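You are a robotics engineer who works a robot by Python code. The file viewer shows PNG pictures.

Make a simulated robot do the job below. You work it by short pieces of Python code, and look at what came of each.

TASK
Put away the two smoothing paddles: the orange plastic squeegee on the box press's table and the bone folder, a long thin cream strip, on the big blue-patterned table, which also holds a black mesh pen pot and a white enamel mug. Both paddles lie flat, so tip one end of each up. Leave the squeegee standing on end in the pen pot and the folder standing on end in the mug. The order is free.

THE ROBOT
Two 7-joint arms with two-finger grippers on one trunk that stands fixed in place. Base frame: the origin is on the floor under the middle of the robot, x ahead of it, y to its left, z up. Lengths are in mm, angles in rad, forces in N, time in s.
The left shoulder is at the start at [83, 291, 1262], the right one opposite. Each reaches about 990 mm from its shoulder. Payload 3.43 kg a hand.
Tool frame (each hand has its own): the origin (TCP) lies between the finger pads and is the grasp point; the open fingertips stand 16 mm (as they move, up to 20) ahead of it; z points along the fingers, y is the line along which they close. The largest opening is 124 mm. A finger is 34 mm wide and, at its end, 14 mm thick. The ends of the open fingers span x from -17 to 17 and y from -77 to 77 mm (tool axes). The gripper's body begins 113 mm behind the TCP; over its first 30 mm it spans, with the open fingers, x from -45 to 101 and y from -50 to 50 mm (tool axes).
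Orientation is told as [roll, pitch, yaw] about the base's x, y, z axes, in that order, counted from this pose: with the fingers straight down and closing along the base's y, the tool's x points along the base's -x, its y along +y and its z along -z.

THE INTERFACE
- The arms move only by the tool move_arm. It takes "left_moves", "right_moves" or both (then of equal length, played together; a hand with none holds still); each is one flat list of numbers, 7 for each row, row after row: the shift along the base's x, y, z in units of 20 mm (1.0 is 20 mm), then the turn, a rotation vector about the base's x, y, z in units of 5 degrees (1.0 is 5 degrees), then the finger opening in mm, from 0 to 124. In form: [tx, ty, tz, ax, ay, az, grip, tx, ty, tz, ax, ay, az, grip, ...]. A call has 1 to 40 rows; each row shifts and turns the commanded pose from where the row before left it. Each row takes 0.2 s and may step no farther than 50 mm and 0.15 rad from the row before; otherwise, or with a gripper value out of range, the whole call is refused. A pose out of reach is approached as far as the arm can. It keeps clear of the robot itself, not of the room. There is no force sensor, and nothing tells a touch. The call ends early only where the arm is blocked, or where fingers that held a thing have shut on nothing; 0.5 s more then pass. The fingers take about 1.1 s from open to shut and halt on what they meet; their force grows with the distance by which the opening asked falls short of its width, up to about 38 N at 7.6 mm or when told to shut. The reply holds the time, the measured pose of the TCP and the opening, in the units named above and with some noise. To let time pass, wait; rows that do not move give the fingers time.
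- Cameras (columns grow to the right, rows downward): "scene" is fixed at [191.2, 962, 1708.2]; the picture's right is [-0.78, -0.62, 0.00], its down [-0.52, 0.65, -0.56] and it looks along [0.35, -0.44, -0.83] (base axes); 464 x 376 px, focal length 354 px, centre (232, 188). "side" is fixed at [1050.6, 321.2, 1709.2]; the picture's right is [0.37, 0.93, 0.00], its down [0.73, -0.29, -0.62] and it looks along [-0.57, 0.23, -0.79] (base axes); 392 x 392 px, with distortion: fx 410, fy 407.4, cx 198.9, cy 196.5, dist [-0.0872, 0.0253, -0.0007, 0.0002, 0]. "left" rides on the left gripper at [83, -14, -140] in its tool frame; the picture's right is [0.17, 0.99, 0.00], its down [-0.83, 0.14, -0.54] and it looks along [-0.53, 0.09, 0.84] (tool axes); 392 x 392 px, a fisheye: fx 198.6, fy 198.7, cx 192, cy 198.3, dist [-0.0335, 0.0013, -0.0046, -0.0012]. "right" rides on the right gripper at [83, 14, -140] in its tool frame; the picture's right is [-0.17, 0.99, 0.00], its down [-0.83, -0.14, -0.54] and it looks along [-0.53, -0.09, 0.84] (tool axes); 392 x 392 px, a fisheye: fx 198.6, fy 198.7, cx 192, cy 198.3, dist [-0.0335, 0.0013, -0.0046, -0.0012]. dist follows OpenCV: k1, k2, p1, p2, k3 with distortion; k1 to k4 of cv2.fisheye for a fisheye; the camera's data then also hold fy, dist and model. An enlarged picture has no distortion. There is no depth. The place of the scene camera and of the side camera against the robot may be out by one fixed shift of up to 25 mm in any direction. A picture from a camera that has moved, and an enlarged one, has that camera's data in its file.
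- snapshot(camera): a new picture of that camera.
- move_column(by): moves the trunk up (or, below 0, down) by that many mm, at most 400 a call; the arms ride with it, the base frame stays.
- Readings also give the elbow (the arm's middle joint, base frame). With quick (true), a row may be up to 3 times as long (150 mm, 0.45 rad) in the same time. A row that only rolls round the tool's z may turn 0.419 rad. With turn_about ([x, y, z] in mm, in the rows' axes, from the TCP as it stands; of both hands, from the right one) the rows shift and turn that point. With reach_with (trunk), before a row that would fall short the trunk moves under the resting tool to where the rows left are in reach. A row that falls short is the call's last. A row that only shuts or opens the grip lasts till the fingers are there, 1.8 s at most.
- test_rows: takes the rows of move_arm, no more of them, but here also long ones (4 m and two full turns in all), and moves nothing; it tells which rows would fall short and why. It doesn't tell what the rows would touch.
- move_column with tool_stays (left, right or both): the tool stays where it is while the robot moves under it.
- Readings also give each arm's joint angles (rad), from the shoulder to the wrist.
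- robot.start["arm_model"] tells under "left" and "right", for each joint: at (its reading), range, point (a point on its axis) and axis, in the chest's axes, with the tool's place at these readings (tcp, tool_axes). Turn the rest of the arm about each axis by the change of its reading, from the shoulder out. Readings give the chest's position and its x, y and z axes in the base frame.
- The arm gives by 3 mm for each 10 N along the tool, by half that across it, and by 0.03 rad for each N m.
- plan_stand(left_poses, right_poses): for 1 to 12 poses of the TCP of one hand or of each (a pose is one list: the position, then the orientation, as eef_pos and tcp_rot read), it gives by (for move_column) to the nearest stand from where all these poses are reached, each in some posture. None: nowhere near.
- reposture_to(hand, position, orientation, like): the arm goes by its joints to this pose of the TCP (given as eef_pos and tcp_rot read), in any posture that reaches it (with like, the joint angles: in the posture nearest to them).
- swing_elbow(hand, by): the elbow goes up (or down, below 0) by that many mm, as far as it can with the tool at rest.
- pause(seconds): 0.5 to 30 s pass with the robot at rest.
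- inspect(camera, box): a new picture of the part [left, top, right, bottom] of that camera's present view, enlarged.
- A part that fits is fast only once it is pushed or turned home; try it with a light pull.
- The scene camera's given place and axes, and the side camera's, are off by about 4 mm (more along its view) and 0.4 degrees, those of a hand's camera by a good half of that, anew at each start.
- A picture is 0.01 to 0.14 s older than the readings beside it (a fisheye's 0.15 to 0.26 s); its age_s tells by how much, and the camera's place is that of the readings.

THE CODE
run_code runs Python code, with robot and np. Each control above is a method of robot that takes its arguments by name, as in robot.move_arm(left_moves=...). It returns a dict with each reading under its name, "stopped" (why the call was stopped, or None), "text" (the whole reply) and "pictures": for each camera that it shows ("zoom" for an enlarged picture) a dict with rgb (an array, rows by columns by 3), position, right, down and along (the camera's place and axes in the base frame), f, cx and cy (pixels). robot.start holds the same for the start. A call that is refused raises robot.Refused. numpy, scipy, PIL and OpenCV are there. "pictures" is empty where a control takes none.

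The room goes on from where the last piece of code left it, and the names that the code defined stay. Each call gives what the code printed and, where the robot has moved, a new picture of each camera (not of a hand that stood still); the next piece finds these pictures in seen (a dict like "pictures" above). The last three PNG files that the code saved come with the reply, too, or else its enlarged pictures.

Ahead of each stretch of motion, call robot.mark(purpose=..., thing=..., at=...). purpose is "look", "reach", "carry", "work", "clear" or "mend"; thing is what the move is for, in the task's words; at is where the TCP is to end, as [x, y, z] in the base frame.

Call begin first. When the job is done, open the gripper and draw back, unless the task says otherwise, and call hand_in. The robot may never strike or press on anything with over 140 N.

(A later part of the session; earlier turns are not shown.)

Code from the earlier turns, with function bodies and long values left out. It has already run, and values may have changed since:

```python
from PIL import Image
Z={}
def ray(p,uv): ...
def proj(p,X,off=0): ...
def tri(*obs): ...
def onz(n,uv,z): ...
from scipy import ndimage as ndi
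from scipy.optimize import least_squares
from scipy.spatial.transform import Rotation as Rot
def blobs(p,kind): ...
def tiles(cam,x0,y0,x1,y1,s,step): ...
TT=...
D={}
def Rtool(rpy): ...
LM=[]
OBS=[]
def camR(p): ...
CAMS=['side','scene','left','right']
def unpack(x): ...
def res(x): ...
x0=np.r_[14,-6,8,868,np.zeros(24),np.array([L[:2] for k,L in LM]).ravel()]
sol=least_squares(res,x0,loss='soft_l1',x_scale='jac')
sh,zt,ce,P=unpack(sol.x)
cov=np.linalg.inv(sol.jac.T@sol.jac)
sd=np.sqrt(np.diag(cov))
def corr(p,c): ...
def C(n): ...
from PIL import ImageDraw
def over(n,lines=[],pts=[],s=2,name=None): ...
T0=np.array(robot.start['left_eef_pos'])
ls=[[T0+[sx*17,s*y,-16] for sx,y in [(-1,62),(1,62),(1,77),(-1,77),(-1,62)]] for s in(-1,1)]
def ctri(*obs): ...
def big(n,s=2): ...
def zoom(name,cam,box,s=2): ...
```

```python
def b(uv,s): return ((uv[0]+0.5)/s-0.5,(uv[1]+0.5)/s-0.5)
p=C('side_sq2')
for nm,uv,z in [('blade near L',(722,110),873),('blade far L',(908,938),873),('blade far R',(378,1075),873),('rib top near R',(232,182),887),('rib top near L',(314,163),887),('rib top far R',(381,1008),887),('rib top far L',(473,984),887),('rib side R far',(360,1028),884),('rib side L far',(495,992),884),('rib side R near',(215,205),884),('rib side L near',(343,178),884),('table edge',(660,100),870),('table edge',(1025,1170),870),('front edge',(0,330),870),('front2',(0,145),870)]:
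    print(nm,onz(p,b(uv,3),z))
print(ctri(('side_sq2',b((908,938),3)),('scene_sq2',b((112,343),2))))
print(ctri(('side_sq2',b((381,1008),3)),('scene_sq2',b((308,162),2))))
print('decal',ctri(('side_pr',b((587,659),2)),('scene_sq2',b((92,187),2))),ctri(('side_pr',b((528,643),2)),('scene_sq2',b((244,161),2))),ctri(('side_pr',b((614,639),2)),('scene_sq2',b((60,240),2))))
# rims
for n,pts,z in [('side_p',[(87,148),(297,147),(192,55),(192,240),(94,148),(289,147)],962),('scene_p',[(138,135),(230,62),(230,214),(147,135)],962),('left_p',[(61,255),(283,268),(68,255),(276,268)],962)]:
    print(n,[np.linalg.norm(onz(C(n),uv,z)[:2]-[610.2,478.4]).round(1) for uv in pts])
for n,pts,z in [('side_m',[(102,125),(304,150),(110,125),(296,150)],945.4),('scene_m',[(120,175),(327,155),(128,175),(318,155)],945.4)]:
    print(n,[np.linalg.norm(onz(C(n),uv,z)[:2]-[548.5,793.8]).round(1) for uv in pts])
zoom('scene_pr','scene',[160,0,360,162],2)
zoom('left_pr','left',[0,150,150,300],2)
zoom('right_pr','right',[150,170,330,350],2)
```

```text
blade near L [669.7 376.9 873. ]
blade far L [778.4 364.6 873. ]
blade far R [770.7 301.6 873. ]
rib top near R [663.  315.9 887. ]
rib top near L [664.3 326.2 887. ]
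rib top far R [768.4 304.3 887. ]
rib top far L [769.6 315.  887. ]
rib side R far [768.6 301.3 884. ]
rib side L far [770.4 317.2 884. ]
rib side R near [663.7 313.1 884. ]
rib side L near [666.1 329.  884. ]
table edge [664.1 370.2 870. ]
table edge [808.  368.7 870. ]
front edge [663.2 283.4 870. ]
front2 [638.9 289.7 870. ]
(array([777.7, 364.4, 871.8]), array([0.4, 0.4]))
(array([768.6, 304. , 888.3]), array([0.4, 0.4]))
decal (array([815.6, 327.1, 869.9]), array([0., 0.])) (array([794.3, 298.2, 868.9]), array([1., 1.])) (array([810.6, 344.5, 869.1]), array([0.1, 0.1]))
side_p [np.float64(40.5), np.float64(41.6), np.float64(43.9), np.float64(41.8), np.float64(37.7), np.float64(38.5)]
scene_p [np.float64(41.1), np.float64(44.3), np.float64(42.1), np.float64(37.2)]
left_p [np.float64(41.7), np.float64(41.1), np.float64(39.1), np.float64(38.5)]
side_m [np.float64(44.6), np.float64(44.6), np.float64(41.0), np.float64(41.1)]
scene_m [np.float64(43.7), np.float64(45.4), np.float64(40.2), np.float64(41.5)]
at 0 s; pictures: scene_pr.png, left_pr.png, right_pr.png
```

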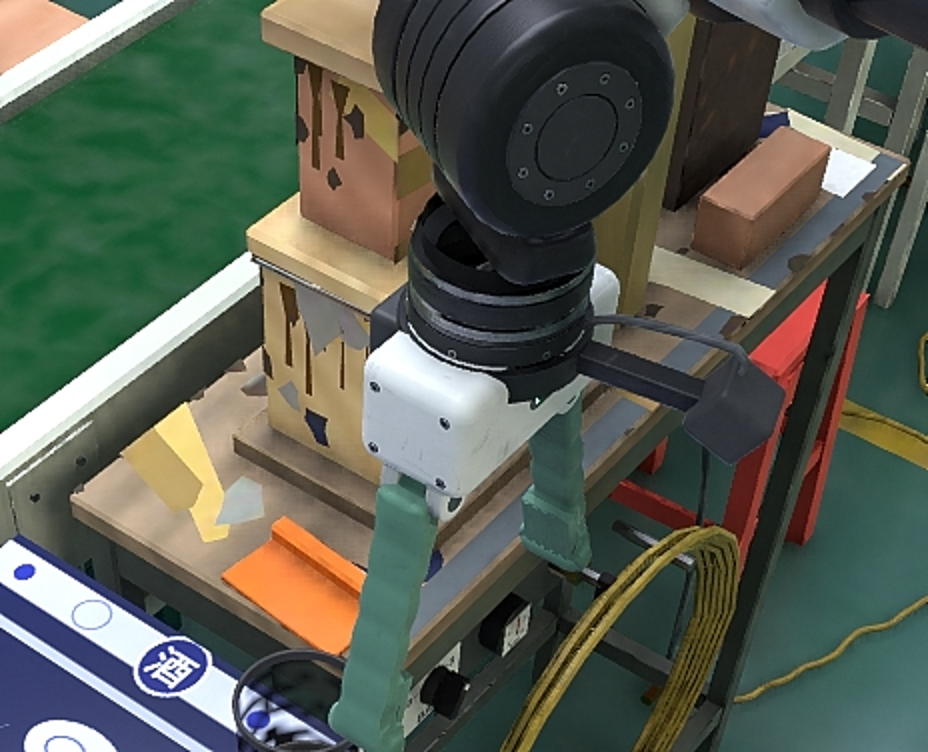

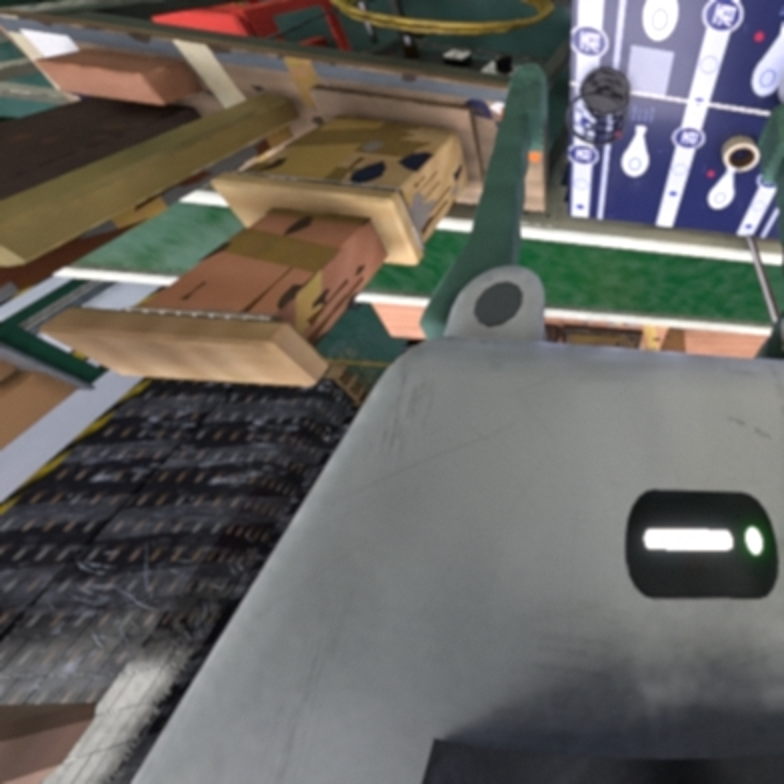

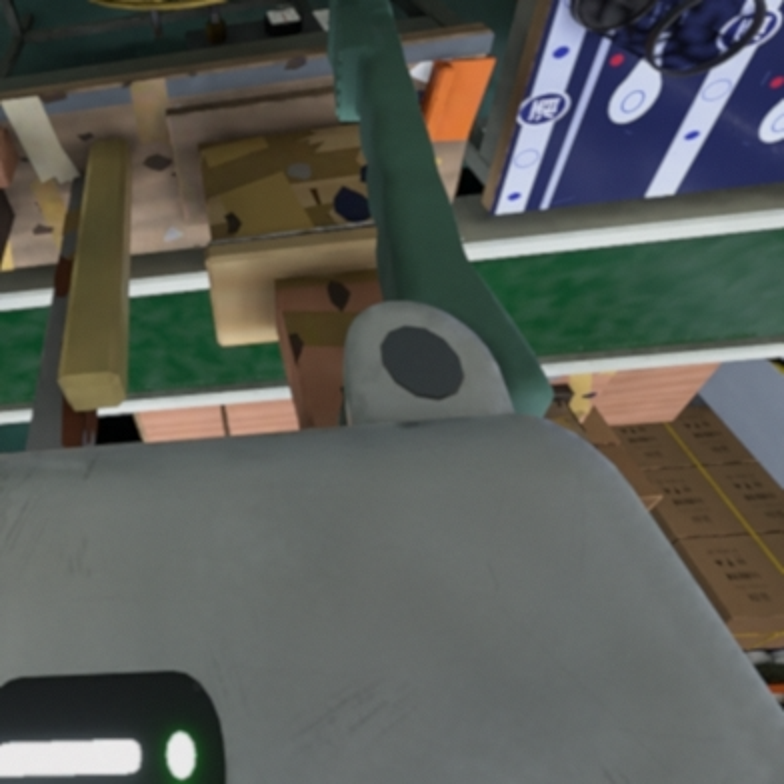

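```python
print('board1 far',ctri(('side_pr',b((398,690),2)),('scene_pr',b((247,232),2))))
print('board1 near',ctri(('side_pr',b((331,413),2)),('left_pr',b((390,198),2))))
print('board2 far',ctri(('side_pr',b((298,545),2)),('scene_pr',b((262,14),2)),('left_pr',b((315,385),2))))
print('board2 near',ctri(('side_pr',b((247,320),2)),('left_pr',b((270,333),2))))
print('base far',ctri(('side_pr',b((487,778),2)),('scene_pr',b((233,436),2))))
print('base near',onz(C('side_pr'),b((406,468),2),890))
# arm model
AM=robot.start['arm_model']
def fk(hand,q,chp,chA):
    m=AM[hand];R=np.eye(3);t=np.zeros(3);pts=[]
    for i in range(7):
        a=np.array(m['axis'][i]);a/=np.linalg.norm(a);p=np.array(m['point'][i])
        pts.append(R@p+t)
        Ri=Rot.from_rotvec(a*(q[i]-m['at'][i])).as_matrix()
        t=R@(p-Ri@p)+t;R=R@Ri
    A=np.array(chA).T
    tcp=A@(R@np.array(m['tcp'])+t)+chp
    return tcp,A@R@np.array(m['tool_axes']).T,np.array([A@p+chp for p in pts])
S=robot.start
print(fk('left',S['left_joint angles'],S['chest position'],S['chest axes']))
print(fk('right',S['right_joint angles'],S['chest position'],S['chest axes']))
for uv in [(135,20),(185,340)]:
    print([onz(C('side_pr'),b(uv,2),z) for z in (1350,1400,1450,1500,1550)])
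Z['scene0']=S['pictures']['scene'];big('scene0',2);big('side0',2);big('left0',2)
```

```text
board1 far (array([ 849.2,  242.9, 1048.5]), array([2.3, 2.3]))
board1 near (array([ 712.4,  243.5, 1049. ]), array([1.2, 1.2]))
board2 far (array([ 834.9,  237. , 1196.8]), array([2.9, 2.5, 1.4]))
board2 near (array([ 735.6,  235.5, 1191.2]), array([1.8, 1.8]))
base far (array([856.8, 259.1, 883.8]), array([1., 1.]))
base near [679.3 261.1 890. ]
(array([ 465.2,  537.3, 1181.6]), array([[-1., -0.,  0.],
       [-0.,  1.,  0.],
       [-0.,  0., -1.]]), array([[  82.9,  217. , 1261.4],
       [  82.9,  292. , 1261.4],
       [ 101.3,  377.5, 1336.7],
       [ 175.8,  570.7, 1512. ],
       [ 440.4,  492.6, 1488.8],
       [ 465.1,  537. , 1426.6],
       [ 465.1,  537.1, 1371.6]]))
(array([ 432.2,   37.2, 1194.4]), array([[-1., -0.,  0.],
       [-0.,  1., -0.],
       [-0., -0., -1.]]), array([[  82.9, -215.1, 1261.4],
       [  82.9, -290. , 1261.4],
       [ 171.8, -286.7, 1334.8],
       [ 379.2, -247.1, 1505.2],
       [ 381.9,   29.6, 1501.6],
       [ 431.9,   37.2, 1439.3],
       [ 432. ,   37.3, 1384.4]]))
[array([ 715. ,  246.5, 1350. ]), array([ 763.4,  256.2, 1400. ]), array([ 811.9,  265.9, 1450. ]), array([ 860.3,  275.6, 1500. ]), array([ 908.8,  285.2, 1550. ])]
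[array([ 837. ,  244.3, 1350. ]), array([ 868.6,  254.3, 1400. ]), array([ 900.1,  264.3, 1450. ]), array([ 931.7,  274.3, 1500. ]), array([ 963.2,  284.3, 1550. ])]
at 0 s; pictures: scene0.png, side0.png, left0.png
```

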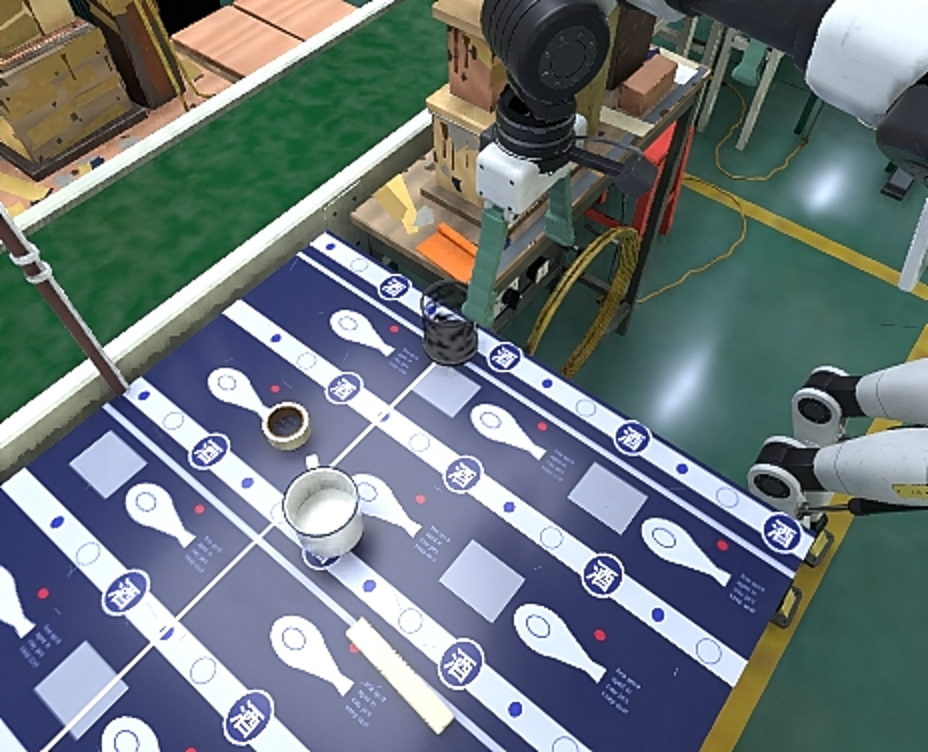

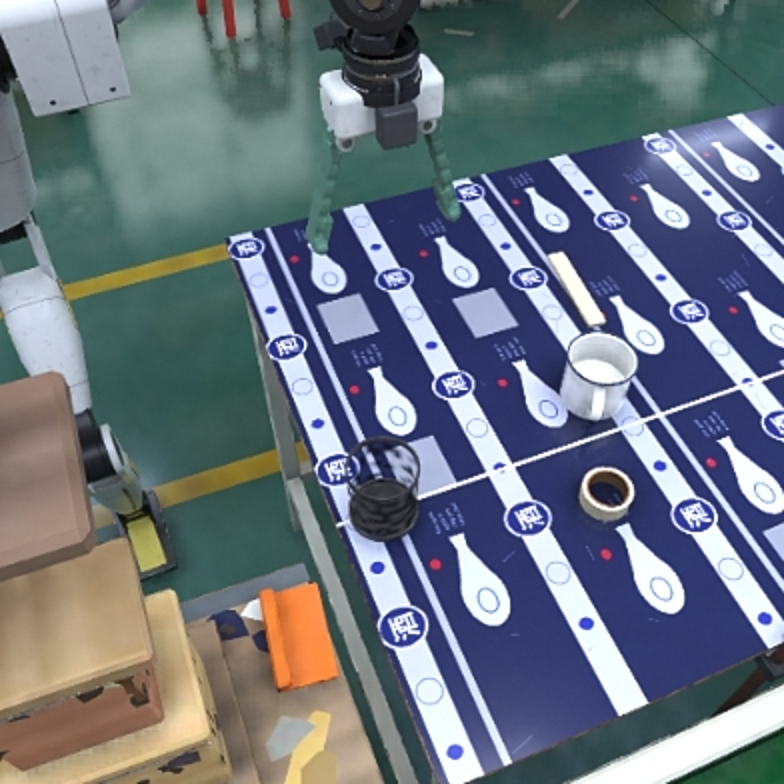

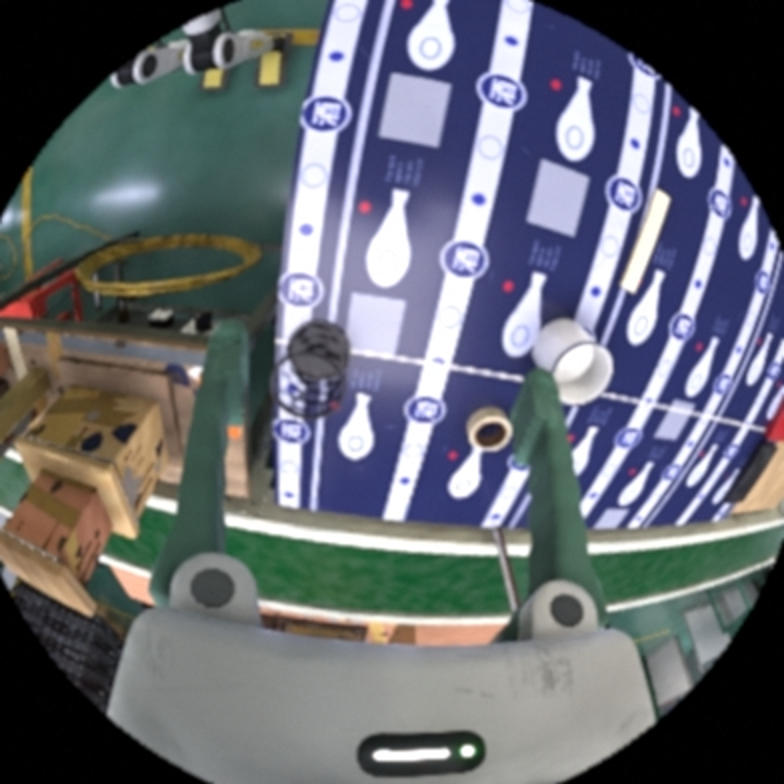

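```python
zoom('scene_ft','scene',[228,100,298,168],2)
zoom('side_ft','side',[150,70,235,135],2)
zoom('left_ft','left',[85,145,150,215],2)
```

```text
at 0 s; pictures: scene_ft.png, side_ft.png, left_ft.png
```

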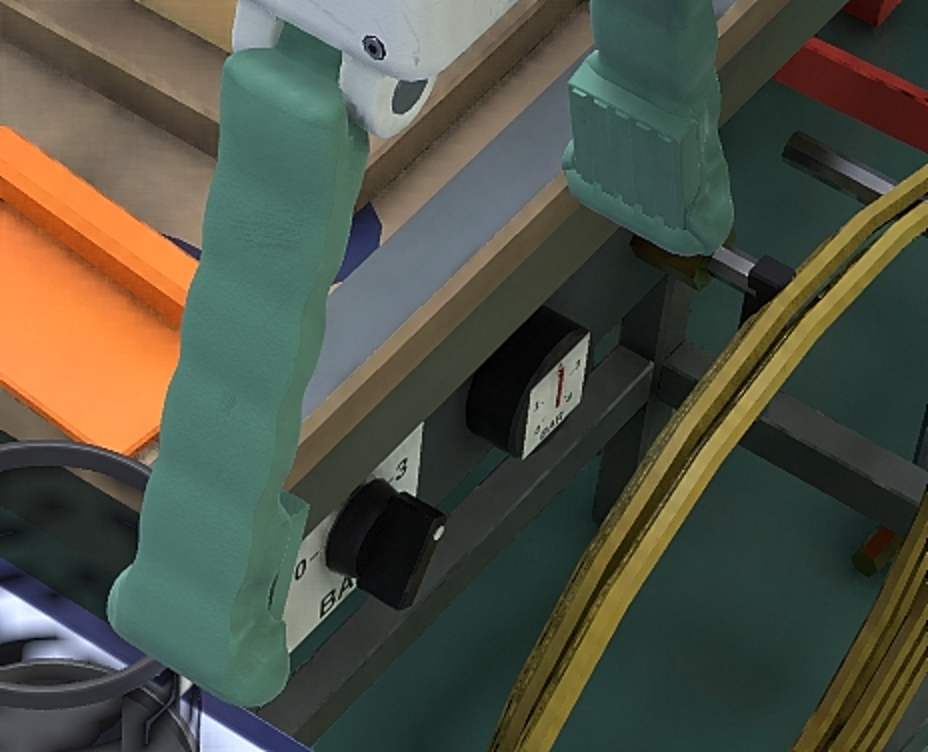

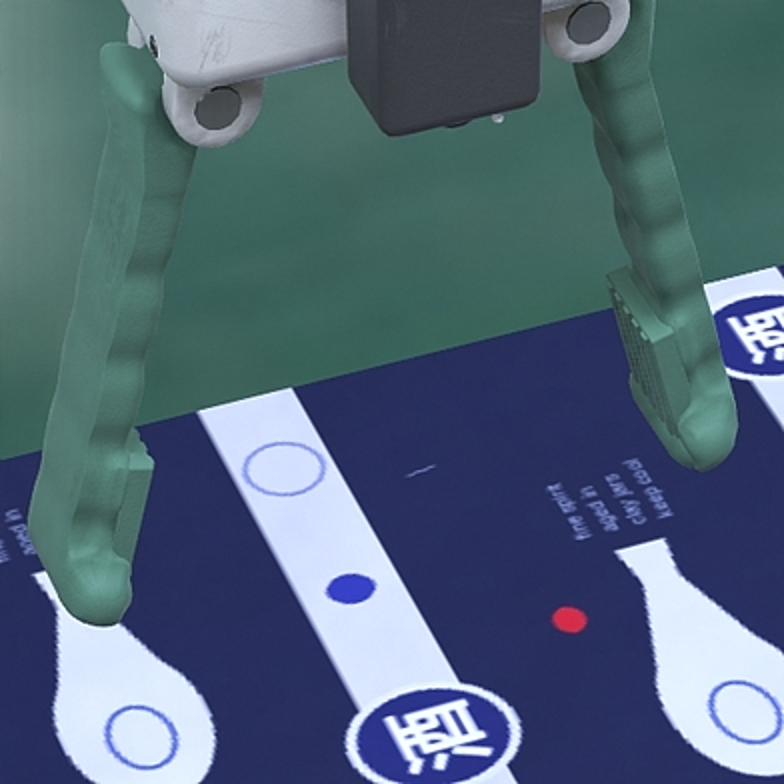

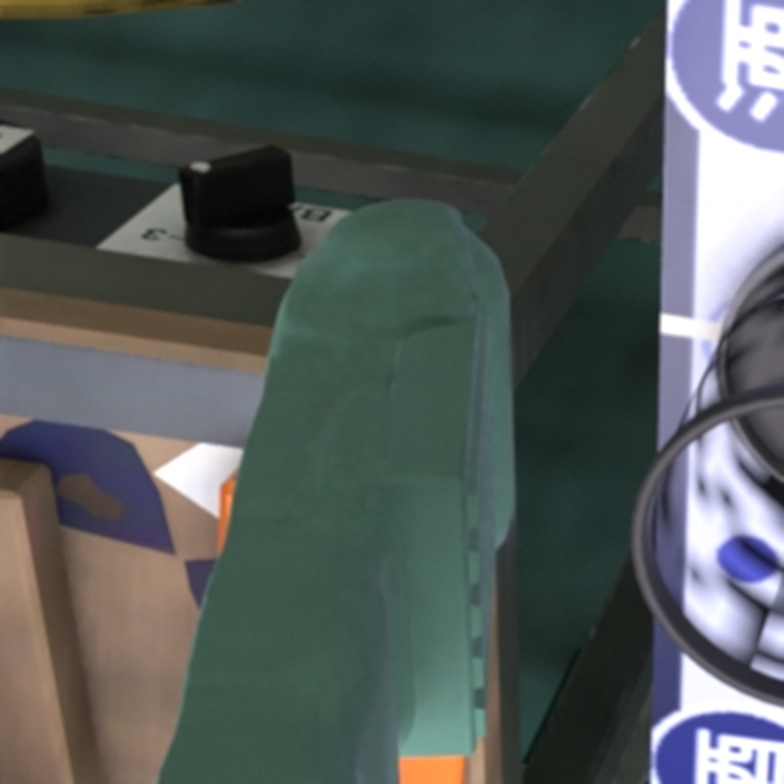

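```python
R0=Rtool(S['left_tcp_rot'])
for a,c in [((152,462),(570,80)),((133,560),(578,178))]:
    X,e=ctri(('side_ft',b(a,2)),('scene_ft',b(c,2)));print(R0.T@(X-T0),e)
for a,c in [((472,300),(685,230)),((468,478),(682,141))]:
    X,e=ctri(('left_ft',b(a,2)),('scene_ft',b(c,2)));print(R0.T@(X-T0),e)
def onplane(p,uv,P0,n):
    o,d=ray(p,uv);return o+d*((P0-o)@n)/(d@n)
for uv in [(217,108),(588,22)]: print('hinge',R0.T@(onplane(C('side_ft'),b(uv,2),T0+[14,0,0],np.array([1.,0,0]))-T0))
def Rz(d): return Rot.from_euler('z',d,degrees=True).as_matrix()
def Ry(d): return Rot.from_euler('y',d,degrees=True).as_matrix()
def Rx(d): return Rot.from_euler('x',d,degrees=True).as_matrix()
DOWN=np.diag([-1.,1,-1])
def rpy(R): return Rot.from_matrix(R@DOWN).as_euler('xyz')
def rows_from(poses):
    out=[]
    for (p0,R0_,g0),(p1,R1,g1) in zip(poses[:-1],poses[1:]):
        out+=list((p1-p0)/20)+list(np.degrees(Rot.from_matrix(R1@R0_.T).as_rotvec())/5)+[g1]
    return [float(v) for v in out]
def lin(a,c,n):
    rv=Rot.from_matrix(c[1]@a[1].T).as_rotvec()
    return [(a[0]+(c[0]-a[0])*t,Rot.from_rotvec(rv*t).as_matrix()@a[1],a[2]+(c[2]-a[2])*t) for t in np.arange(1,n+1)/n]
A=np.array
th=15
for psi in (0,30,60,90):
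    Rg=Rz(-6.4)@Ry(-th)@DOWN
    Rp=Rz(psi-180)@Ry(90-th)@DOWN
    Rm=Rz((psi-186)/2)@Ry(30)@DOWN
    W=[(T0,R0,124),(A([660,321,892.]),Rg,40),(A([640,340,1000.]),Rg,16),(A([590,420,1080.]),Rm,16),(A([610,478,1090.]),Rp,16),(A([610,478,982.]),Rp,16)]
    r=robot.test_rows(left_moves=rows_from(W));print(psi,r['text'])
print(r.keys())
```

```text
[-13.4 -53.8 -24.8] [0.3 0.3]
[-11.3 -58.7   2. ] [0.1 0.1]
[ 10.6 -61.6   3.5] [0.8 0.8]
[ 12.1 -52.3 -26.8] [0.5 0.5]
hinge [ -14.   -35.4 -105.3]
hinge [ -14.    41.2 -105.3]
0 left hand would fall short: row 3, 4 (row 3: joint 2, 5 at its end (1 is at the shoulder); short by 55.0 mm and 0.768 rad; another posture of the arm reaches the last pose; with reach_with the robot looks for a place from which the rows are in reach)
30 left hand would fall short: row 3, 4, 5 (row 3: joint 2, 5 at its end (1 is at the shoulder); short by 61.0 mm and 0.716 rad; another posture of the arm reaches the last pose; with reach_with the robot looks for a place from which the rows are in reach)
60 left hand would fall short: row 3, 4, 5 (row 3: joint 2, 5 at its end (1 is at the shoulder); short by 65.0 mm and 0.663 rad; another posture of the arm reaches the last pose; with reach_with the robot looks for a place from which the rows are in reach)
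90 left hand would fall short: row 3, 4, 5 (row 3: joint 2, 5 at its end (1 is at the shoulder); short by 66.0 mm and 0.576 rad; the last pose is in reach with the trunk moved by 150.0 mm; with reach_with the robot looks for a place from which the rows are in reach)
dict_keys(['stopped', 'text', 'left hand would fall short', 'pictures'])
at 0 s; pictures: scene, side
```

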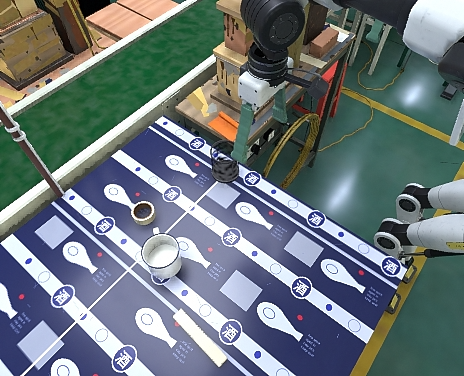

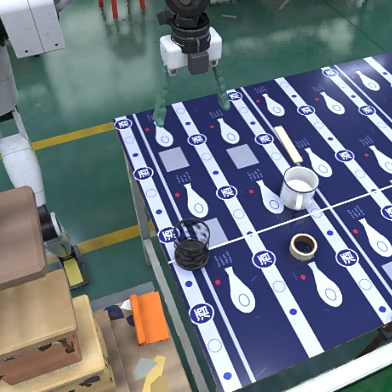

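```python
m=AM['left'];AX=A(m['axis']);AX/=np.linalg.norm(AX,axis=1)[:,None];PT=A(m['point']);Q0=A(m['at']);RG=A(m['range'])
KK=[A([[0,-a[2],a[1]],[a[2],0,-a[0]],[-a[1],a[0],0]]) for a in AX];K2=[k@k for k in KK]
TA=A(m['tool_axes']).T;U_,S_,V_=np.linalg.svd(TA);TA=U_@V_
CH=[A(S['chest position']),A(S['chest axes']).T]
def fkJ(q):
    R=CH[1].copy();t=CH[0].copy();P=[];W=[]
    for i in range(7):
        P.append(R@PT[i]+t);W.append(R@AX[i]);d=q[i]-Q0[i]
        Ri=np.eye(3)+np.sin(d)*KK[i]+(1-np.cos(d))*K2[i]
        t=R@(PT[i]-Ri@PT[i])+t;R=R@Ri
    x=R@A(m['tcp'])+t;P=A(P);W=A(W)
    return x,R@TA,P,np.vstack([np.cross(W,x-P).T/300,W.T])
def ik(p,R,q,n=60,ns=0.3):
    q=q.copy()
    for it in range(n):
        x,Rr,P,J=fkJ(q);e=np.r_[(p-x)/300,Rot.from_matrix(R@Rr.T).as_rotvec()]
        Ji=J.T@np.linalg.inv(J@J.T+1e-3*np.eye(6))
        g=np.exp(-(q-RG[:,0])/0.3)-np.exp(-(RG[:,1]-q)/0.3)
        dq=Ji@e+(np.eye(7)-np.linalg.pinv(J)@J)@g*ns*(it<n-5)
        q=np.clip(q+np.clip(dq,-.3,.3),RG[:,0],RG[:,1])
    x,Rr,P,J=fkJ(q);e=np.r_[(p-x)/300,Rot.from_matrix(R@Rr.T).as_rotvec()]
    return q,np.linalg.norm(e),P
def marg(q): return np.minimum(q-RG[:,0],RG[:,1]-q).min()
rng=np.random.default_rng(0)
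def sols(p,R,n=10):
    out=[]
    for k in range(n):
        q,e,P=ik(A(p,float),R,rng.uniform(RG[:,0],RG[:,1]) if k else Q0,80)
        if e<0.003 and not any(np.abs(q-o[0]).max()<0.3 for o in out): out.append((q,P))
    for q,P in out: print('    ',q.round(2).tolist(),'m',marg(q).round(2),'elbow',P[3])
for th in (15,40,75,90):
    for yaw in (0,180):
        Rg=Rz(-6.4)@Ry(-th)@Rz(yaw)@DOWN;print('grasp',th,yaw);sols([660,321,892],Rg)
for th in (15,40,75):
    for psi in (-90,-45,0,45,90,180):
        Rp=Rz(psi-180)@Ry(90-th)@DOWN;print('place',th,psi);sols([610,478,1030],Rp,8)
```

```text
grasp 15 0
     [-0.8, 2.49, 0.96, 1.65, -0.93, -0.04, 2.45] m 0.08 elbow [ 398.2  505.8 1324.4]
     [1.03, 0.08, -0.04, 1.71, 0.3, -1.97, -0.36] m 0.04 elbow [296.8 321.1 941.3]
grasp 15 180
     [2.2, 0.71, -1.93, 1.63, -1.09, -0.12, -0.78] m 0.37 elbow [ 392.7  521.2 1284.5]
     [-0.77, 2.5, 0.91, 1.66, -0.9, -0.02, -0.68] m 0.07 elbow [ 399.2  502.1 1331.4]
     [1.05, 0.18, -0.21, 1.69, 0.64, -2.0, 2.6] m 0.01 elbow [303.6 353.  950.5]
grasp 40 0
     [-0.81, 2.31, 0.82, 1.97, -0.51, -0.6, 2.35] m 0.25 elbow [ 357.   560.3 1305.7]
     [1.75, 0.98, -1.48, 1.95, -0.85, -0.71, 2.11] m 0.57 elbow [ 311.4  593.  1182.4]
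     [0.83, -0.25, 0.44, 1.97, -0.48, -1.55, -0.1] m 0.15 elbow [225.4 208.5 912.4]
grasp 40 180
     [-0.79, 2.33, 0.78, 1.97, -0.49, -0.6, -0.77] m 0.24 elbow [ 359.7  556.4 1312.1]
     [1.81, 0.98, -1.57, 1.95, -0.82, -0.7, -1.01] m 0.56 elbow [ 315.6  592.9 1195.1]
     [0.82, -0.12, 0.08, 1.95, 0.77, -1.55, 2.17] m 0.28 elbow [227.3 247.7 906. ]
grasp 75 0
     [0.78, 0.9, -0.92, 1.96, 0.51, -0.58, 0.76] m 0.55 elbow [ 169.1  576.9 1015.4]
     [2.03, -0.36, 2.36, 1.91, 1.21, -1.6, 2.74] m 0.04 elbow [ 448.8  176.7 1218.3]
grasp 75 180
     [2.09, -0.35, 2.44, 1.93, 0.98, -1.58, -0.25] m 0.05 elbow [ 451.2  178.9 1235.8]
     [1.05, 0.98, -1.31, 1.95, 0.67, -0.62, -2.27] m 0.56 elbow [ 210.8  594.7 1058.7]
grasp 90 0
     [1.89, -0.35, 2.37, 1.77, 1.08, -1.92, 2.82] m 0.05 elbow [ 440.1  180.4 1166.4]
     [0.42, 0.46, -0.31, 1.83, 0.25, -0.11, 0.38] m 0.68 elbow [ 78.3 453.6 910.7]
grasp 90 180
     [1.95, -0.32, 2.47, 1.79, 0.9, -1.89, -0.23] m 0.08 elbow [ 447.2  191.  1183.1]
     [0.7, 0.78, -0.93, 1.8, 0.74, -0.22, -2.5] m 0.5 elbow [153.5 545.6 978.9]
place 15 -90
     [1.91, 1.05, -1.95, 0.85, 0.39, 1.68, -1.68] m 0.32 elbow [ 295.   610.7 1211.4]
     [-1.08, 2.11, 1.06, 0.88, -0.19, 1.67, -2.22] m 0.07 elbow [ 303.6  608.  1238.8]
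place 15 -45
     [-0.26, 1.68, 0.19, 1.72, 0.28, 0.57, -1.75] m 0.8 elbow [ 138.6  673.9 1272.9]
     [0.34, 1.43, -0.09, 1.72, -0.2, 0.57, -1.97] m 0.79 elbow [ 104.1  672.3 1198.2]
place 15 0
     [0.24, 0.87, 0.24, 2.23, -0.29, -0.63, -2.1] m 0.28 elbow [  45.8  591.1 1020.1]
     [-0.41, 1.72, 0.17, 2.22, 0.63, -0.65, -1.82] m 0.29 elbow [ 152.8  671.5 1274.4]
     [1.27, 1.53, -1.37, 2.23, 0.46, -0.64, -1.87] m 0.29 elbow [ 119.   675.2 1231.5]
     [2.16, -0.36, 2.24, 2.23, -0.28, -1.75, 1.22] m 0.04 elbow [ 452.3  180.  1268.3]
place 15 45
     [1.49, 1.06, -1.3, 2.19, -0.32, -1.87, -1.11] m 0.13 elbow [ 265.4  612.1 1146.1]
     [0.77, -0.17, -0.04, 2.15, 1.19, -0.59, 2.27] m 0.23 elbow [206.8 224.9 901.9]
     [-0.9, 2.22, 0.71, 2.18, 0.58, -1.89, -1.38] m 0.12 elbow [ 334.4  584.5 1276. ]
place 15 90
place 15 180
place 40 -90
     [-0.81, 2.31, 0.88, 0.79, -1.43, 1.34, 3.0] m 0.0 elbow [ 357.6  559.4 1307.3]
     [-0.52, 2.21, 0.32, 1.18, 0.05, 1.33, -2.05] m 0.36 elbow [ 303.   595.1 1354.8]
     [2.5, 0.94, -2.47, 1.08, -0.79, 1.32, -2.69] m 0.1 elbow [ 314.7  592.  1334.5]
     [2.33, 0.82, -2.27, 0.77, -1.45, 1.35, 2.98] m 0.02 elbow [ 359.6  557.4 1306.6]
place 40 -45
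     [2.72, 0.44, 2.38, 1.68, 1.3, 0.15, -1.09] m 0.17 elbow [ 370.8  474.6 1442.7]
     [1.29, 1.44, -0.71, 1.74, -0.87, 0.33, -1.99] m 0.6 elbow [ 150.8  670.4 1226.1]
     [1.7, 1.47, -1.19, 1.75, -0.77, 0.36, -1.95] m 0.7 elbow [ 149.4  672.  1246.6]
place 40 0
     [-0.06, 1.82, 0.35, 2.19, -0.54, -0.52, -1.02] m 0.32 elbow [ 166.   662.1 1333.6]
     [0.96, 0.04, 0.41, 2.19, 0.74, -1.87, 2.07] m 0.14 elbow [272.7 319.3 926.2]
     [2.66, -0.04, 2.23, 2.17, 1.16, -0.62, -0.53] m 0.31 elbow [ 418.1  303.4 1452.6]
     [1.29, 1.43, -0.74, 2.18, -0.9, -0.57, -1.12] m 0.33 elbow [ 153.   669.8 1223.4]
place 40 45
     [-0.43, 2.56, 0.61, 2.12, -1.33, -0.56, 0.66] m 0.01 elbow [ 366.6  489.  1433.9]
     [0.94, 0.67, -0.29, 2.16, 0.01, -1.92, -2.12] m 0.09 elbow [236.8 522.4 992.5]
place 40 90
place 40 180
place 75 -90
     [2.64, 0.13, 2.3, 1.36, 1.2, 0.65, -1.32] m 0.26 elbow [ 416.9  364.6 1440.9]
place 75 -45
     [-0.24, 2.24, 0.51, 1.65, -0.87, 0.47, -1.65] m 0.33 elbow [ 276.5  584.3 1423. ]
     [2.66, -0.02, 2.18, 1.61, 1.15, 0.36, -0.72] m 0.31 elbow [ 417.   312.6 1453.8]
place 75 0
     [-0.24, 2.26, 0.56, 1.79, -0.95, 0.22, -0.78] m 0.31 elbow [ 278.6  579.1 1429.7]
     [2.55, 1.05, -1.97, 1.73, -1.33, 0.06, -0.9] m 0.14 elbow [ 282.6  611.6 1345.3]
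     [2.64, -0.2, 2.11, 1.77, 1.05, 0.18, 0.03] m 0.2 elbow [ 417.6  241.6 1447.1]
place 75 45
     [-0.31, 2.4, 0.61, 1.76, -1.1, 0.18, 0.07] m 0.17 elbow [ 318.2  538.6 1442.8]
     [2.61, -0.34, 2.11, 1.78, 0.91, 0.25, 0.89] m 0.06 elbow [ 413.1  189.6 1433.3]
     [2.63, 0.87, -2.15, 1.71, -1.37, 0.05, -0.01] m 0.09 elbow [ 321.5  569.9 1383.5]
place 75 90
     [-0.4, 2.56, 0.61, 1.56, -1.23, 0.36, 0.78] m 0.01 elbow [ 361.7  488.3 1442.5]
     [2.64, 0.67, -2.31, 1.52, -1.41, 0.25, 0.71] m 0.06 elbow [ 364.1  511.1 1409.7]
     [2.57, -0.34, 2.12, 1.62, 0.89, 0.5, 1.77] m 0.06 elbow [ 419.6  188.2 1419.4]
place 75 180
     [2.55, 0.49, -2.52, 1.04, -1.47, 0.8, 1.85] m 0.0 elbow [ 406.3  457.2 1392.5]
at 0 s; pictures: none, as the robot has not moved
```

```python
from scipy.interpolate import PchipInterpolator, CubicSpline
def ori(psi,tilt,tw): # heading of the fingers, lean from straight down, twist (as yaw when down)
    return Rz(psi)@Ry(-tilt)@Rz(tw)@DOWN
def resample(f,vmax=42,wmax=0.135,ease=2,nmin=1):
    s=np.linspace(0,1,401);Pp=[f(t) for t in s]
    c=[max(np.linalg.norm(b_[0]-a_[0])/vmax,Rot.from_matrix(b_[1]@a_[1].T).magnitude()/wmax,1e-9) for a_,b_ in zip(Pp[:-1],Pp[1:])]
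    L=np.r_[0,np.cumsum(c)]
    n=nmin
    while True:
        k=np.arange(n);w=np.minimum(1,np.minimum(k+1,n-k)/(ease+1))
        if w.sum()>=L[-1]: break
        n+=1
    return [f(t) for t in np.interp(np.cumsum(w)/w.sum()*L[-1],L,s)]
def bez(Pc,t):
    Pc=A(Pc,float)
    while len(Pc)>1: Pc=Pc[:-1]*(1-t)+Pc[1:]*t
    return Pc[0]
def bpath(K,**kw): # control points: x,y,z,psi,tilt,twist,grip
    def f(t):
        v=bez(K,t);return (v[:3],ori(*v[3:6]),v[6])
    return resample(f,**kw)
def track(W,q,show=3):
    for i,(p,R,g) in enumerate(W):
        q,e,P=ik(p,R,q,14,0.15)
        if i%show==0 or i==len(W)-1 or e>0.005: print(i,p,q.round(2).tolist(),'m',marg(q).round(2),'e',round(e,3),'el',P[3])
    return q
th=10
co=dict(vmax=150,wmax=0.4,ease=0)
W1=bpath([[*T0,0,0,0,124],[648,322,962,-6.4,th,0,44]],**co)+[(A([660,321,892.]),ori(-6.4,th,0),44)]
K2_=[[660,321,892,-6.4,th,0,16],[655,323,990,-6.4,th,0,16],[630,350,1070,-15,35,-20,16],[610,440,1130,-25,65,-120,16],[610,460,1100,-25,90-th,-180,16]]
W2=bpath(K2_,**co)+[(A([605,460,982.]),ori(-25,90-th,-180),16)]
W3=bpath([[605,460,982,-25,80,-180,30],[540,490,1020,-25,80,-180,30],[440,700,1100,-15,30,-180,50],[420,865,1020,-5,0,-180,50],[420,865,950,-5,0,-180,50]],**co)+[(A([420,865,889.]),ori(-5,0,-180),50)]
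W4=bpath([[420,865,889,-5,0,-180,25],[420,865,1000,-5,0,-180,25],[480,830,1120,5,50,-180,25],[540,790,1110,15,90,-180,25]],**co)+[(A([540,790,1004.]),ori(15,90,-180),25)]
W=[(T0,R0,124)]+W1+W2+W3+W4
print([len(w) for w in (W1,W2,W3,W4)])
q=track(W,Q0,1)
print(robot.test_rows(left_moves=rows_from(W))['text'])
```

```text
[4, 11, 5, 6]
0 [ 464.4  536.3 1180.1] [0.32, 2.38, 0.18, 1.82, -1.22, 0.73, 2.12] m 0.18 e 0.0 el [ 170.7  552.4 1532.6]
1 [ 525.6  464.9 1107.4] [0.05, 2.37, 0.41, 1.89, -1.07, 0.54, 2.36] m 0.2 e 0.0 el [ 238.4  552.2 1500.5]
2 [ 586.8  393.4 1034.7] [-0.28, 2.43, 0.64, 1.83, -1.0, 0.35, 2.49] m 0.14 e 0.0 el [ 317.8  529.8 1454.6]
3 [648. 322. 962.] [-0.59, 2.54, 0.85, 1.67, -0.98, 0.19, 2.5] m 0.02 e 0.0 el [ 389.3  488.9 1389.6]
4 [660. 321. 892.] [-0.77, 2.55, 0.91, 1.57, -0.95, 0.1, 2.44] m 0.01 e 0.0 el [ 409.5  484.8 1333.8]
5 [648.1 335.6 987.7] [-0.55, 2.4, 0.9, 1.82, -0.96, 0.02, 2.23] m 0.17 e 0.0 el [ 355.6  534.5 1387.6]
6 [ 639.7  351.9 1026.3] [-0.43, 2.26, 0.84, 1.97, -0.88, -0.09, 1.89] m 0.31 e 0.0 el [ 308.   574.6 1397.5]
7 [ 633.   367.9 1051.8] [-0.33, 2.12, 0.78, 2.07, -0.79, -0.17, 1.48] m 0.44 e 0.0 el [ 262.9  608.5 1390. ]
8 [ 627.4  383.5 1070.7] [-0.24, 1.98, 0.71, 2.14, -0.7, -0.22, 1.02] m 0.38 e 0.0 el [ 219.   637.  1368.7]
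9 [ 622.6  398.7 1085.1] [-0.17, 1.83, 0.65, 2.17, -0.61, -0.24, 0.53] m 0.34 e 0.0 el [ 177.4  658.9 1335.9]
10 [ 618.5  413.3 1095.8] [-0.11, 1.68, 0.6, 2.18, -0.53, -0.23, 0.03] m 0.33 e 0.0 el [ 139.6  672.5 1294.6]
11 [ 615.2  427.2 1103. ] [-0.06, 1.54, 0.57, 2.18, -0.47, -0.19, -0.47] m 0.34 e 0.0 el [ 107.4  677.1 1249.5]
12 [ 612.5  440.  1106.7] [-0.06, 1.41, 0.56, 2.16, -0.41, -0.13, -0.95] m 0.36 e 0.0 el [  82.   674.7 1210.4]
13 [ 610.7  451.3 1106.3] [-0.08, 1.33, 0.55, 2.13, -0.31, -0.05, -1.41] m 0.39 e 0.0 el [  63.4  669.8 1184.2]
14 [ 610.  460. 1100.] [-0.1, 1.29, 0.49, 2.09, -0.17, 0.02, -1.85] m 0.42 e 0.0 el [  52.1  665.8 1169.7]
15 [605. 460. 982.] [0.1, 1.27, -0.04, 1.95, 0.11, 0.11, -2.03] m 0.57 e 0.0 el [  64.2  658.8 1142.3]
16 [ 523.8  561.  1029.3] [-0.48, 1.14, 1.0, 2.05, -0.6, 0.11, -1.88] m 0.47 e 0.0 el [ -21.9  653.1 1173.5]
17 [ 476.   665.7 1043.4] [-0.64, 1.27, 1.42, 1.83, -1.16, 0.15, -1.84] m 0.3 e 0.0 el [   9.7  669.3 1224.1]
18 [ 440.9  771.  1030.3] [-0.69, 1.52, 1.52, 1.34, -1.47, 0.06, -2.02] m 0.0 e 0.161 el [  96.9  677.8 1264.8]
19 [420. 865. 950.] [-0.76, 1.95, 0.86, 0.56, -1.43, 0.42, -2.3] m 0.04 e 0.0 el [ 248.3  639.7 1289.9]
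20 [420. 865. 889.] [-0.78, 1.95, 0.6, 0.71, -1.13, 0.59, -2.05] m 0.33 e 0.0 el [ 242.6  643.1 1279.1]
21 [437.8 854.5 997.8] [-0.17, 1.71, 0.65, 0.94, -1.39, 0.24, -2.12] m 0.08 e 0.0 el [ 148.3  670.5 1300.9]
22 [ 461.9  839.8 1052.8] [-0.04, 1.41, 1.06, 1.21, -1.46, -0.05, -2.05] m 0.01 e 0.0 el [  78.5  676.4 1225.2]
23 [ 486.8  824.4 1086.8] [-0.12, 1.19, 1.22, 1.51, -1.21, -0.07, -1.95] m 0.26 e 0.0 el [  24.2  660.7 1162.9]
24 [ 512.7  807.9 1106. ] [-0.07, 0.99, 1.12, 1.72, -0.82, -0.11, -1.97] m 0.64 e 0.0 el [  -9.7  628.9 1097.1]
25 [ 540.  790. 1110.] [0.11, 0.78, 0.89, 1.79, -0.42, -0.11, -2.2] m 0.72 e 0.0 el [  -2.1  579.4 1017.9]
26 [ 540.  790. 1004.] [0.11, 0.7, 0.72, 1.64, -0.25, 0.06, -2.34] m 0.66 e 0.0 el [ -6.8 554.6 992.9]
left hand would fall short: row 18, 19, 20, 21, 22 (row 18: joint 1, 5 at its end (1 is at the shoulder); short by 15.0 mm and 0.052 rad; another posture of the arm reaches the last pose; with reach_with the robot looks for a place from which the rows are in reach)
at 0 s; pictures: scene, side
```

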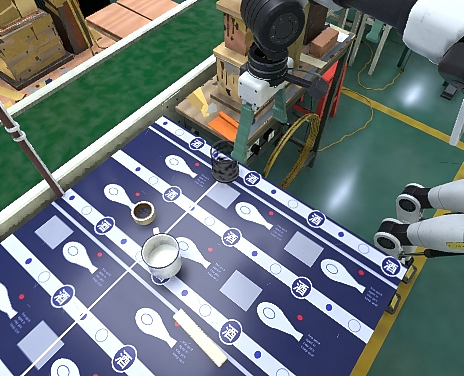

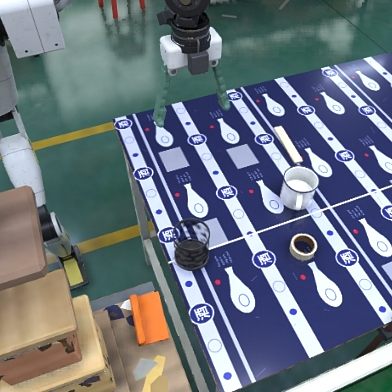

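```python
def test(W,**k):
    t=robot.test_rows(left_moves=rows_from(W),**k)['text'];return t
St=[(T0,R0,124)]
for tw in (0,-180):
  for zz in (930,960,1000):
    Wa=bpath([[*T0,0,0,0,124],[420,865,zz,-5,0,tw,50]],**co)+[(A([420,865,889.]),ori(-5,0,tw),50)]
    print('first',tw,zz,len(Wa),test(St+Wa))
for zz in (930,950):
  for tl in (0,15,30):
    W3=bpath([[605,460,982,-25,80,-180,30],[520,495,1010,-25,80,-180,30],[420,700,1000,-5,50,-180,50],[415,850,980,0,tl+10,-180,50],[415,865,zz,-5,tl,-180,50]],**co)+[(A([420,865,889.]),ori(-5,0,-180),50)]
    W4=bpath([[420,865,889,-5,0,-180,25],[420,865,940,-5,0,-180,25],[450,840,1080,5,60,-180,25],[540,790,1110,15,90,-180,25]],**co)+[(A([540,790,1004.]),ori(15,90,-180),25)]
    print('second',zz,tl,len(W1+W2),len(W3),test(St+W1+W2+W3+W4))
print(robot.plan_stand(left_poses=[[420,865,z,*rpy(ori(-5,0,-180))] for z in (889,960,1020)])['text'])
```

```text
first 0 930 4 every row is in reach
first 0 960 4 every row is in reach
first 0 1000 4 every row is in reach
first -180 930 10 every row is in reach
first -180 960 10 every row is in reach
first -180 1000 10 every row is in reach
second 930 0 15 6 every row is in reach
second 930 15 15 5 every row is in reach
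second 930 30 15 5 every row is in reach
second 950 0 15 6 every row is in reach
second 950 15 15 5 every row is in reach
second 950 30 15 5 every row is in reach
by: -100.0
at 0 s; pictures: scene, side
```

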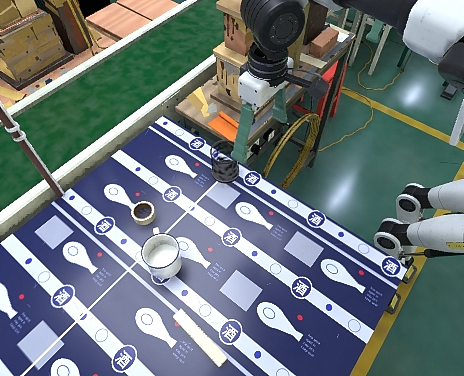

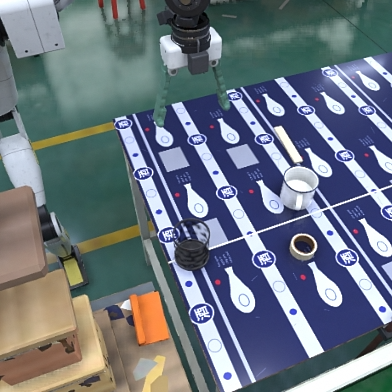

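```python
cmd=[T0.copy(),R0.copy(),124.]
last=S
def go(W,check=True,**k):
    global cmd,last
    rows=rows_from([tuple(cmd)]+W)
    if check:
        t=robot.test_rows(left_moves=rows)['text']
        if 'every row' not in t: print('NOT MOVED',t);return None
    r=robot.move_arm(left_moves=rows,**k);last=r
    cmd=list(W[-1])
    print(len(W),'rows; stopped:',r['stopped']);print(r['text'])
    print('err',A(r['left_eef_pos'])-cmd[0],np.degrees(Rot.from_matrix(Rtool(r['left_tcp_rot'])@cmd[1].T).as_rotvec()))
    return r
robot.mark(purpose='reach',thing='orange plastic squeegee',at=[665,321,893])
r=go(bpath([[*T0,0,0,0,124],[590,380,1090,-4,7,0,70],[645,323.4,1005,-6.4,10,0,44],[656.5,322.1,942,-6.4,10,0,44]]))
```

```text
12 rows; stopped: None
time: 3.0
left_eef_pos: [657.1, 320.5, 945.1]
left_tcp_rot: [0.004, -0.176, -0.11]
left_gripper_width: 43.7
left_joint angles: [-0.716, 2.51, 1.007, 1.607, -1.084, 0.122, 2.429]
left_elbow: [397.7, 497.1, 1352.4]
right_eef_pos: [431.9, 35.2, 1194.5]
right_tcp_rot: [0.001, 0.002, 0.001]
right_gripper_width: 124.0
right_joint angles: [2.782, -0.028, -1.587, 1.66, -1.461, 0.684, -2.991]
right_elbow: [379.6, -248.4, 1508.0]
left joints allow a turn about the tool's z of: [5.411, -0.698]
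trunk travel left (down, up): [-418.0, 172.0]
chest position: [65.1, 0.6, 1271.9]
chest axes: [[0.8678, 0.0001, -0.4969], [0.0, 1.0, 0.0002], [0.4969, -0.0002, 0.8678]]
err [ 0.6 -1.6  3.1] [ 0.2 -0.1  0.1]
at 3 s; pictures: scene, left, side
```

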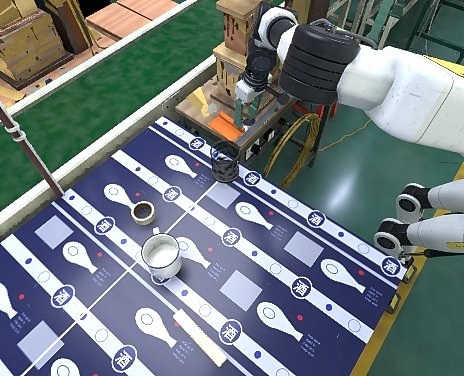

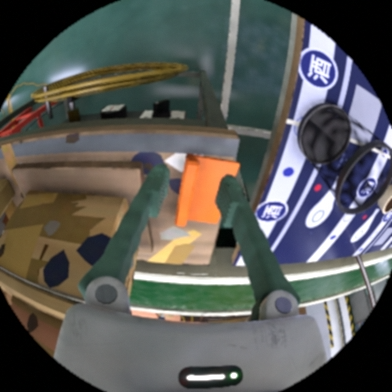

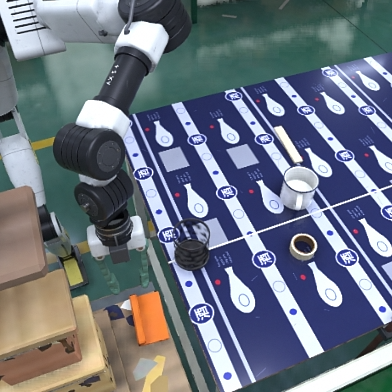

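```python
r=robot.snapshot(camera='left');print(r['text'])
zoom('left_a','left',[135,135,260,260],0);zoom('left_pa','left',[285,95,392,225],0);zoom('side_a','side',[100,255,180,335],0)
print(Z['left_a']['position'])
def box(o,R,lo,hi):
    c=lambda i,j,k:o+R@A([(lo,hi)[i][0],(lo,hi)[j][1],(lo,hi)[k][2]])
    return [[c(0,0,k),c(1,0,k),c(1,1,k),c(0,1,k),c(0,0,k)] for k in(0,1)]+[[c(i,j,0),c(i,j,1)] for i in(0,1) for j in(0,1)]
def circ(c,r): return [A(c)+[r*np.cos(t),r*np.sin(t),0] for t in np.linspace(0,2*np.pi,60)]
def sqm(o,R): return box(o,R,[0,-8,0],[109.5,56,3.5])+box(o,R,[1,-8,3.5],[108.5,8,18])
SQo=A([663.4,321.3,869.5]);SQR=Rz(-6.45)
over('left_a',sqm(SQo,SQR),s=3);over('left_pa',[circ([610.2,478.4,963],38),circ([610.2,478.4,963],41.5),circ([610.2,478.4,870],41.5)],s=2)
Tm=A(last['left_eef_pos']);Rm=Rtool(last['left_tcp_rot'])
over('side_a',box(Tm,Rm,[-17,22,6],[17,36,20])+box(Tm,Rm,[-17,-36,6],[17,-22,20]),s=3)
```

```text
taken
[ 552.2  318.5 1069.3]
at 3 s; pictures: left_a_o.png, left_pa_o.png, side_a_o.png
```

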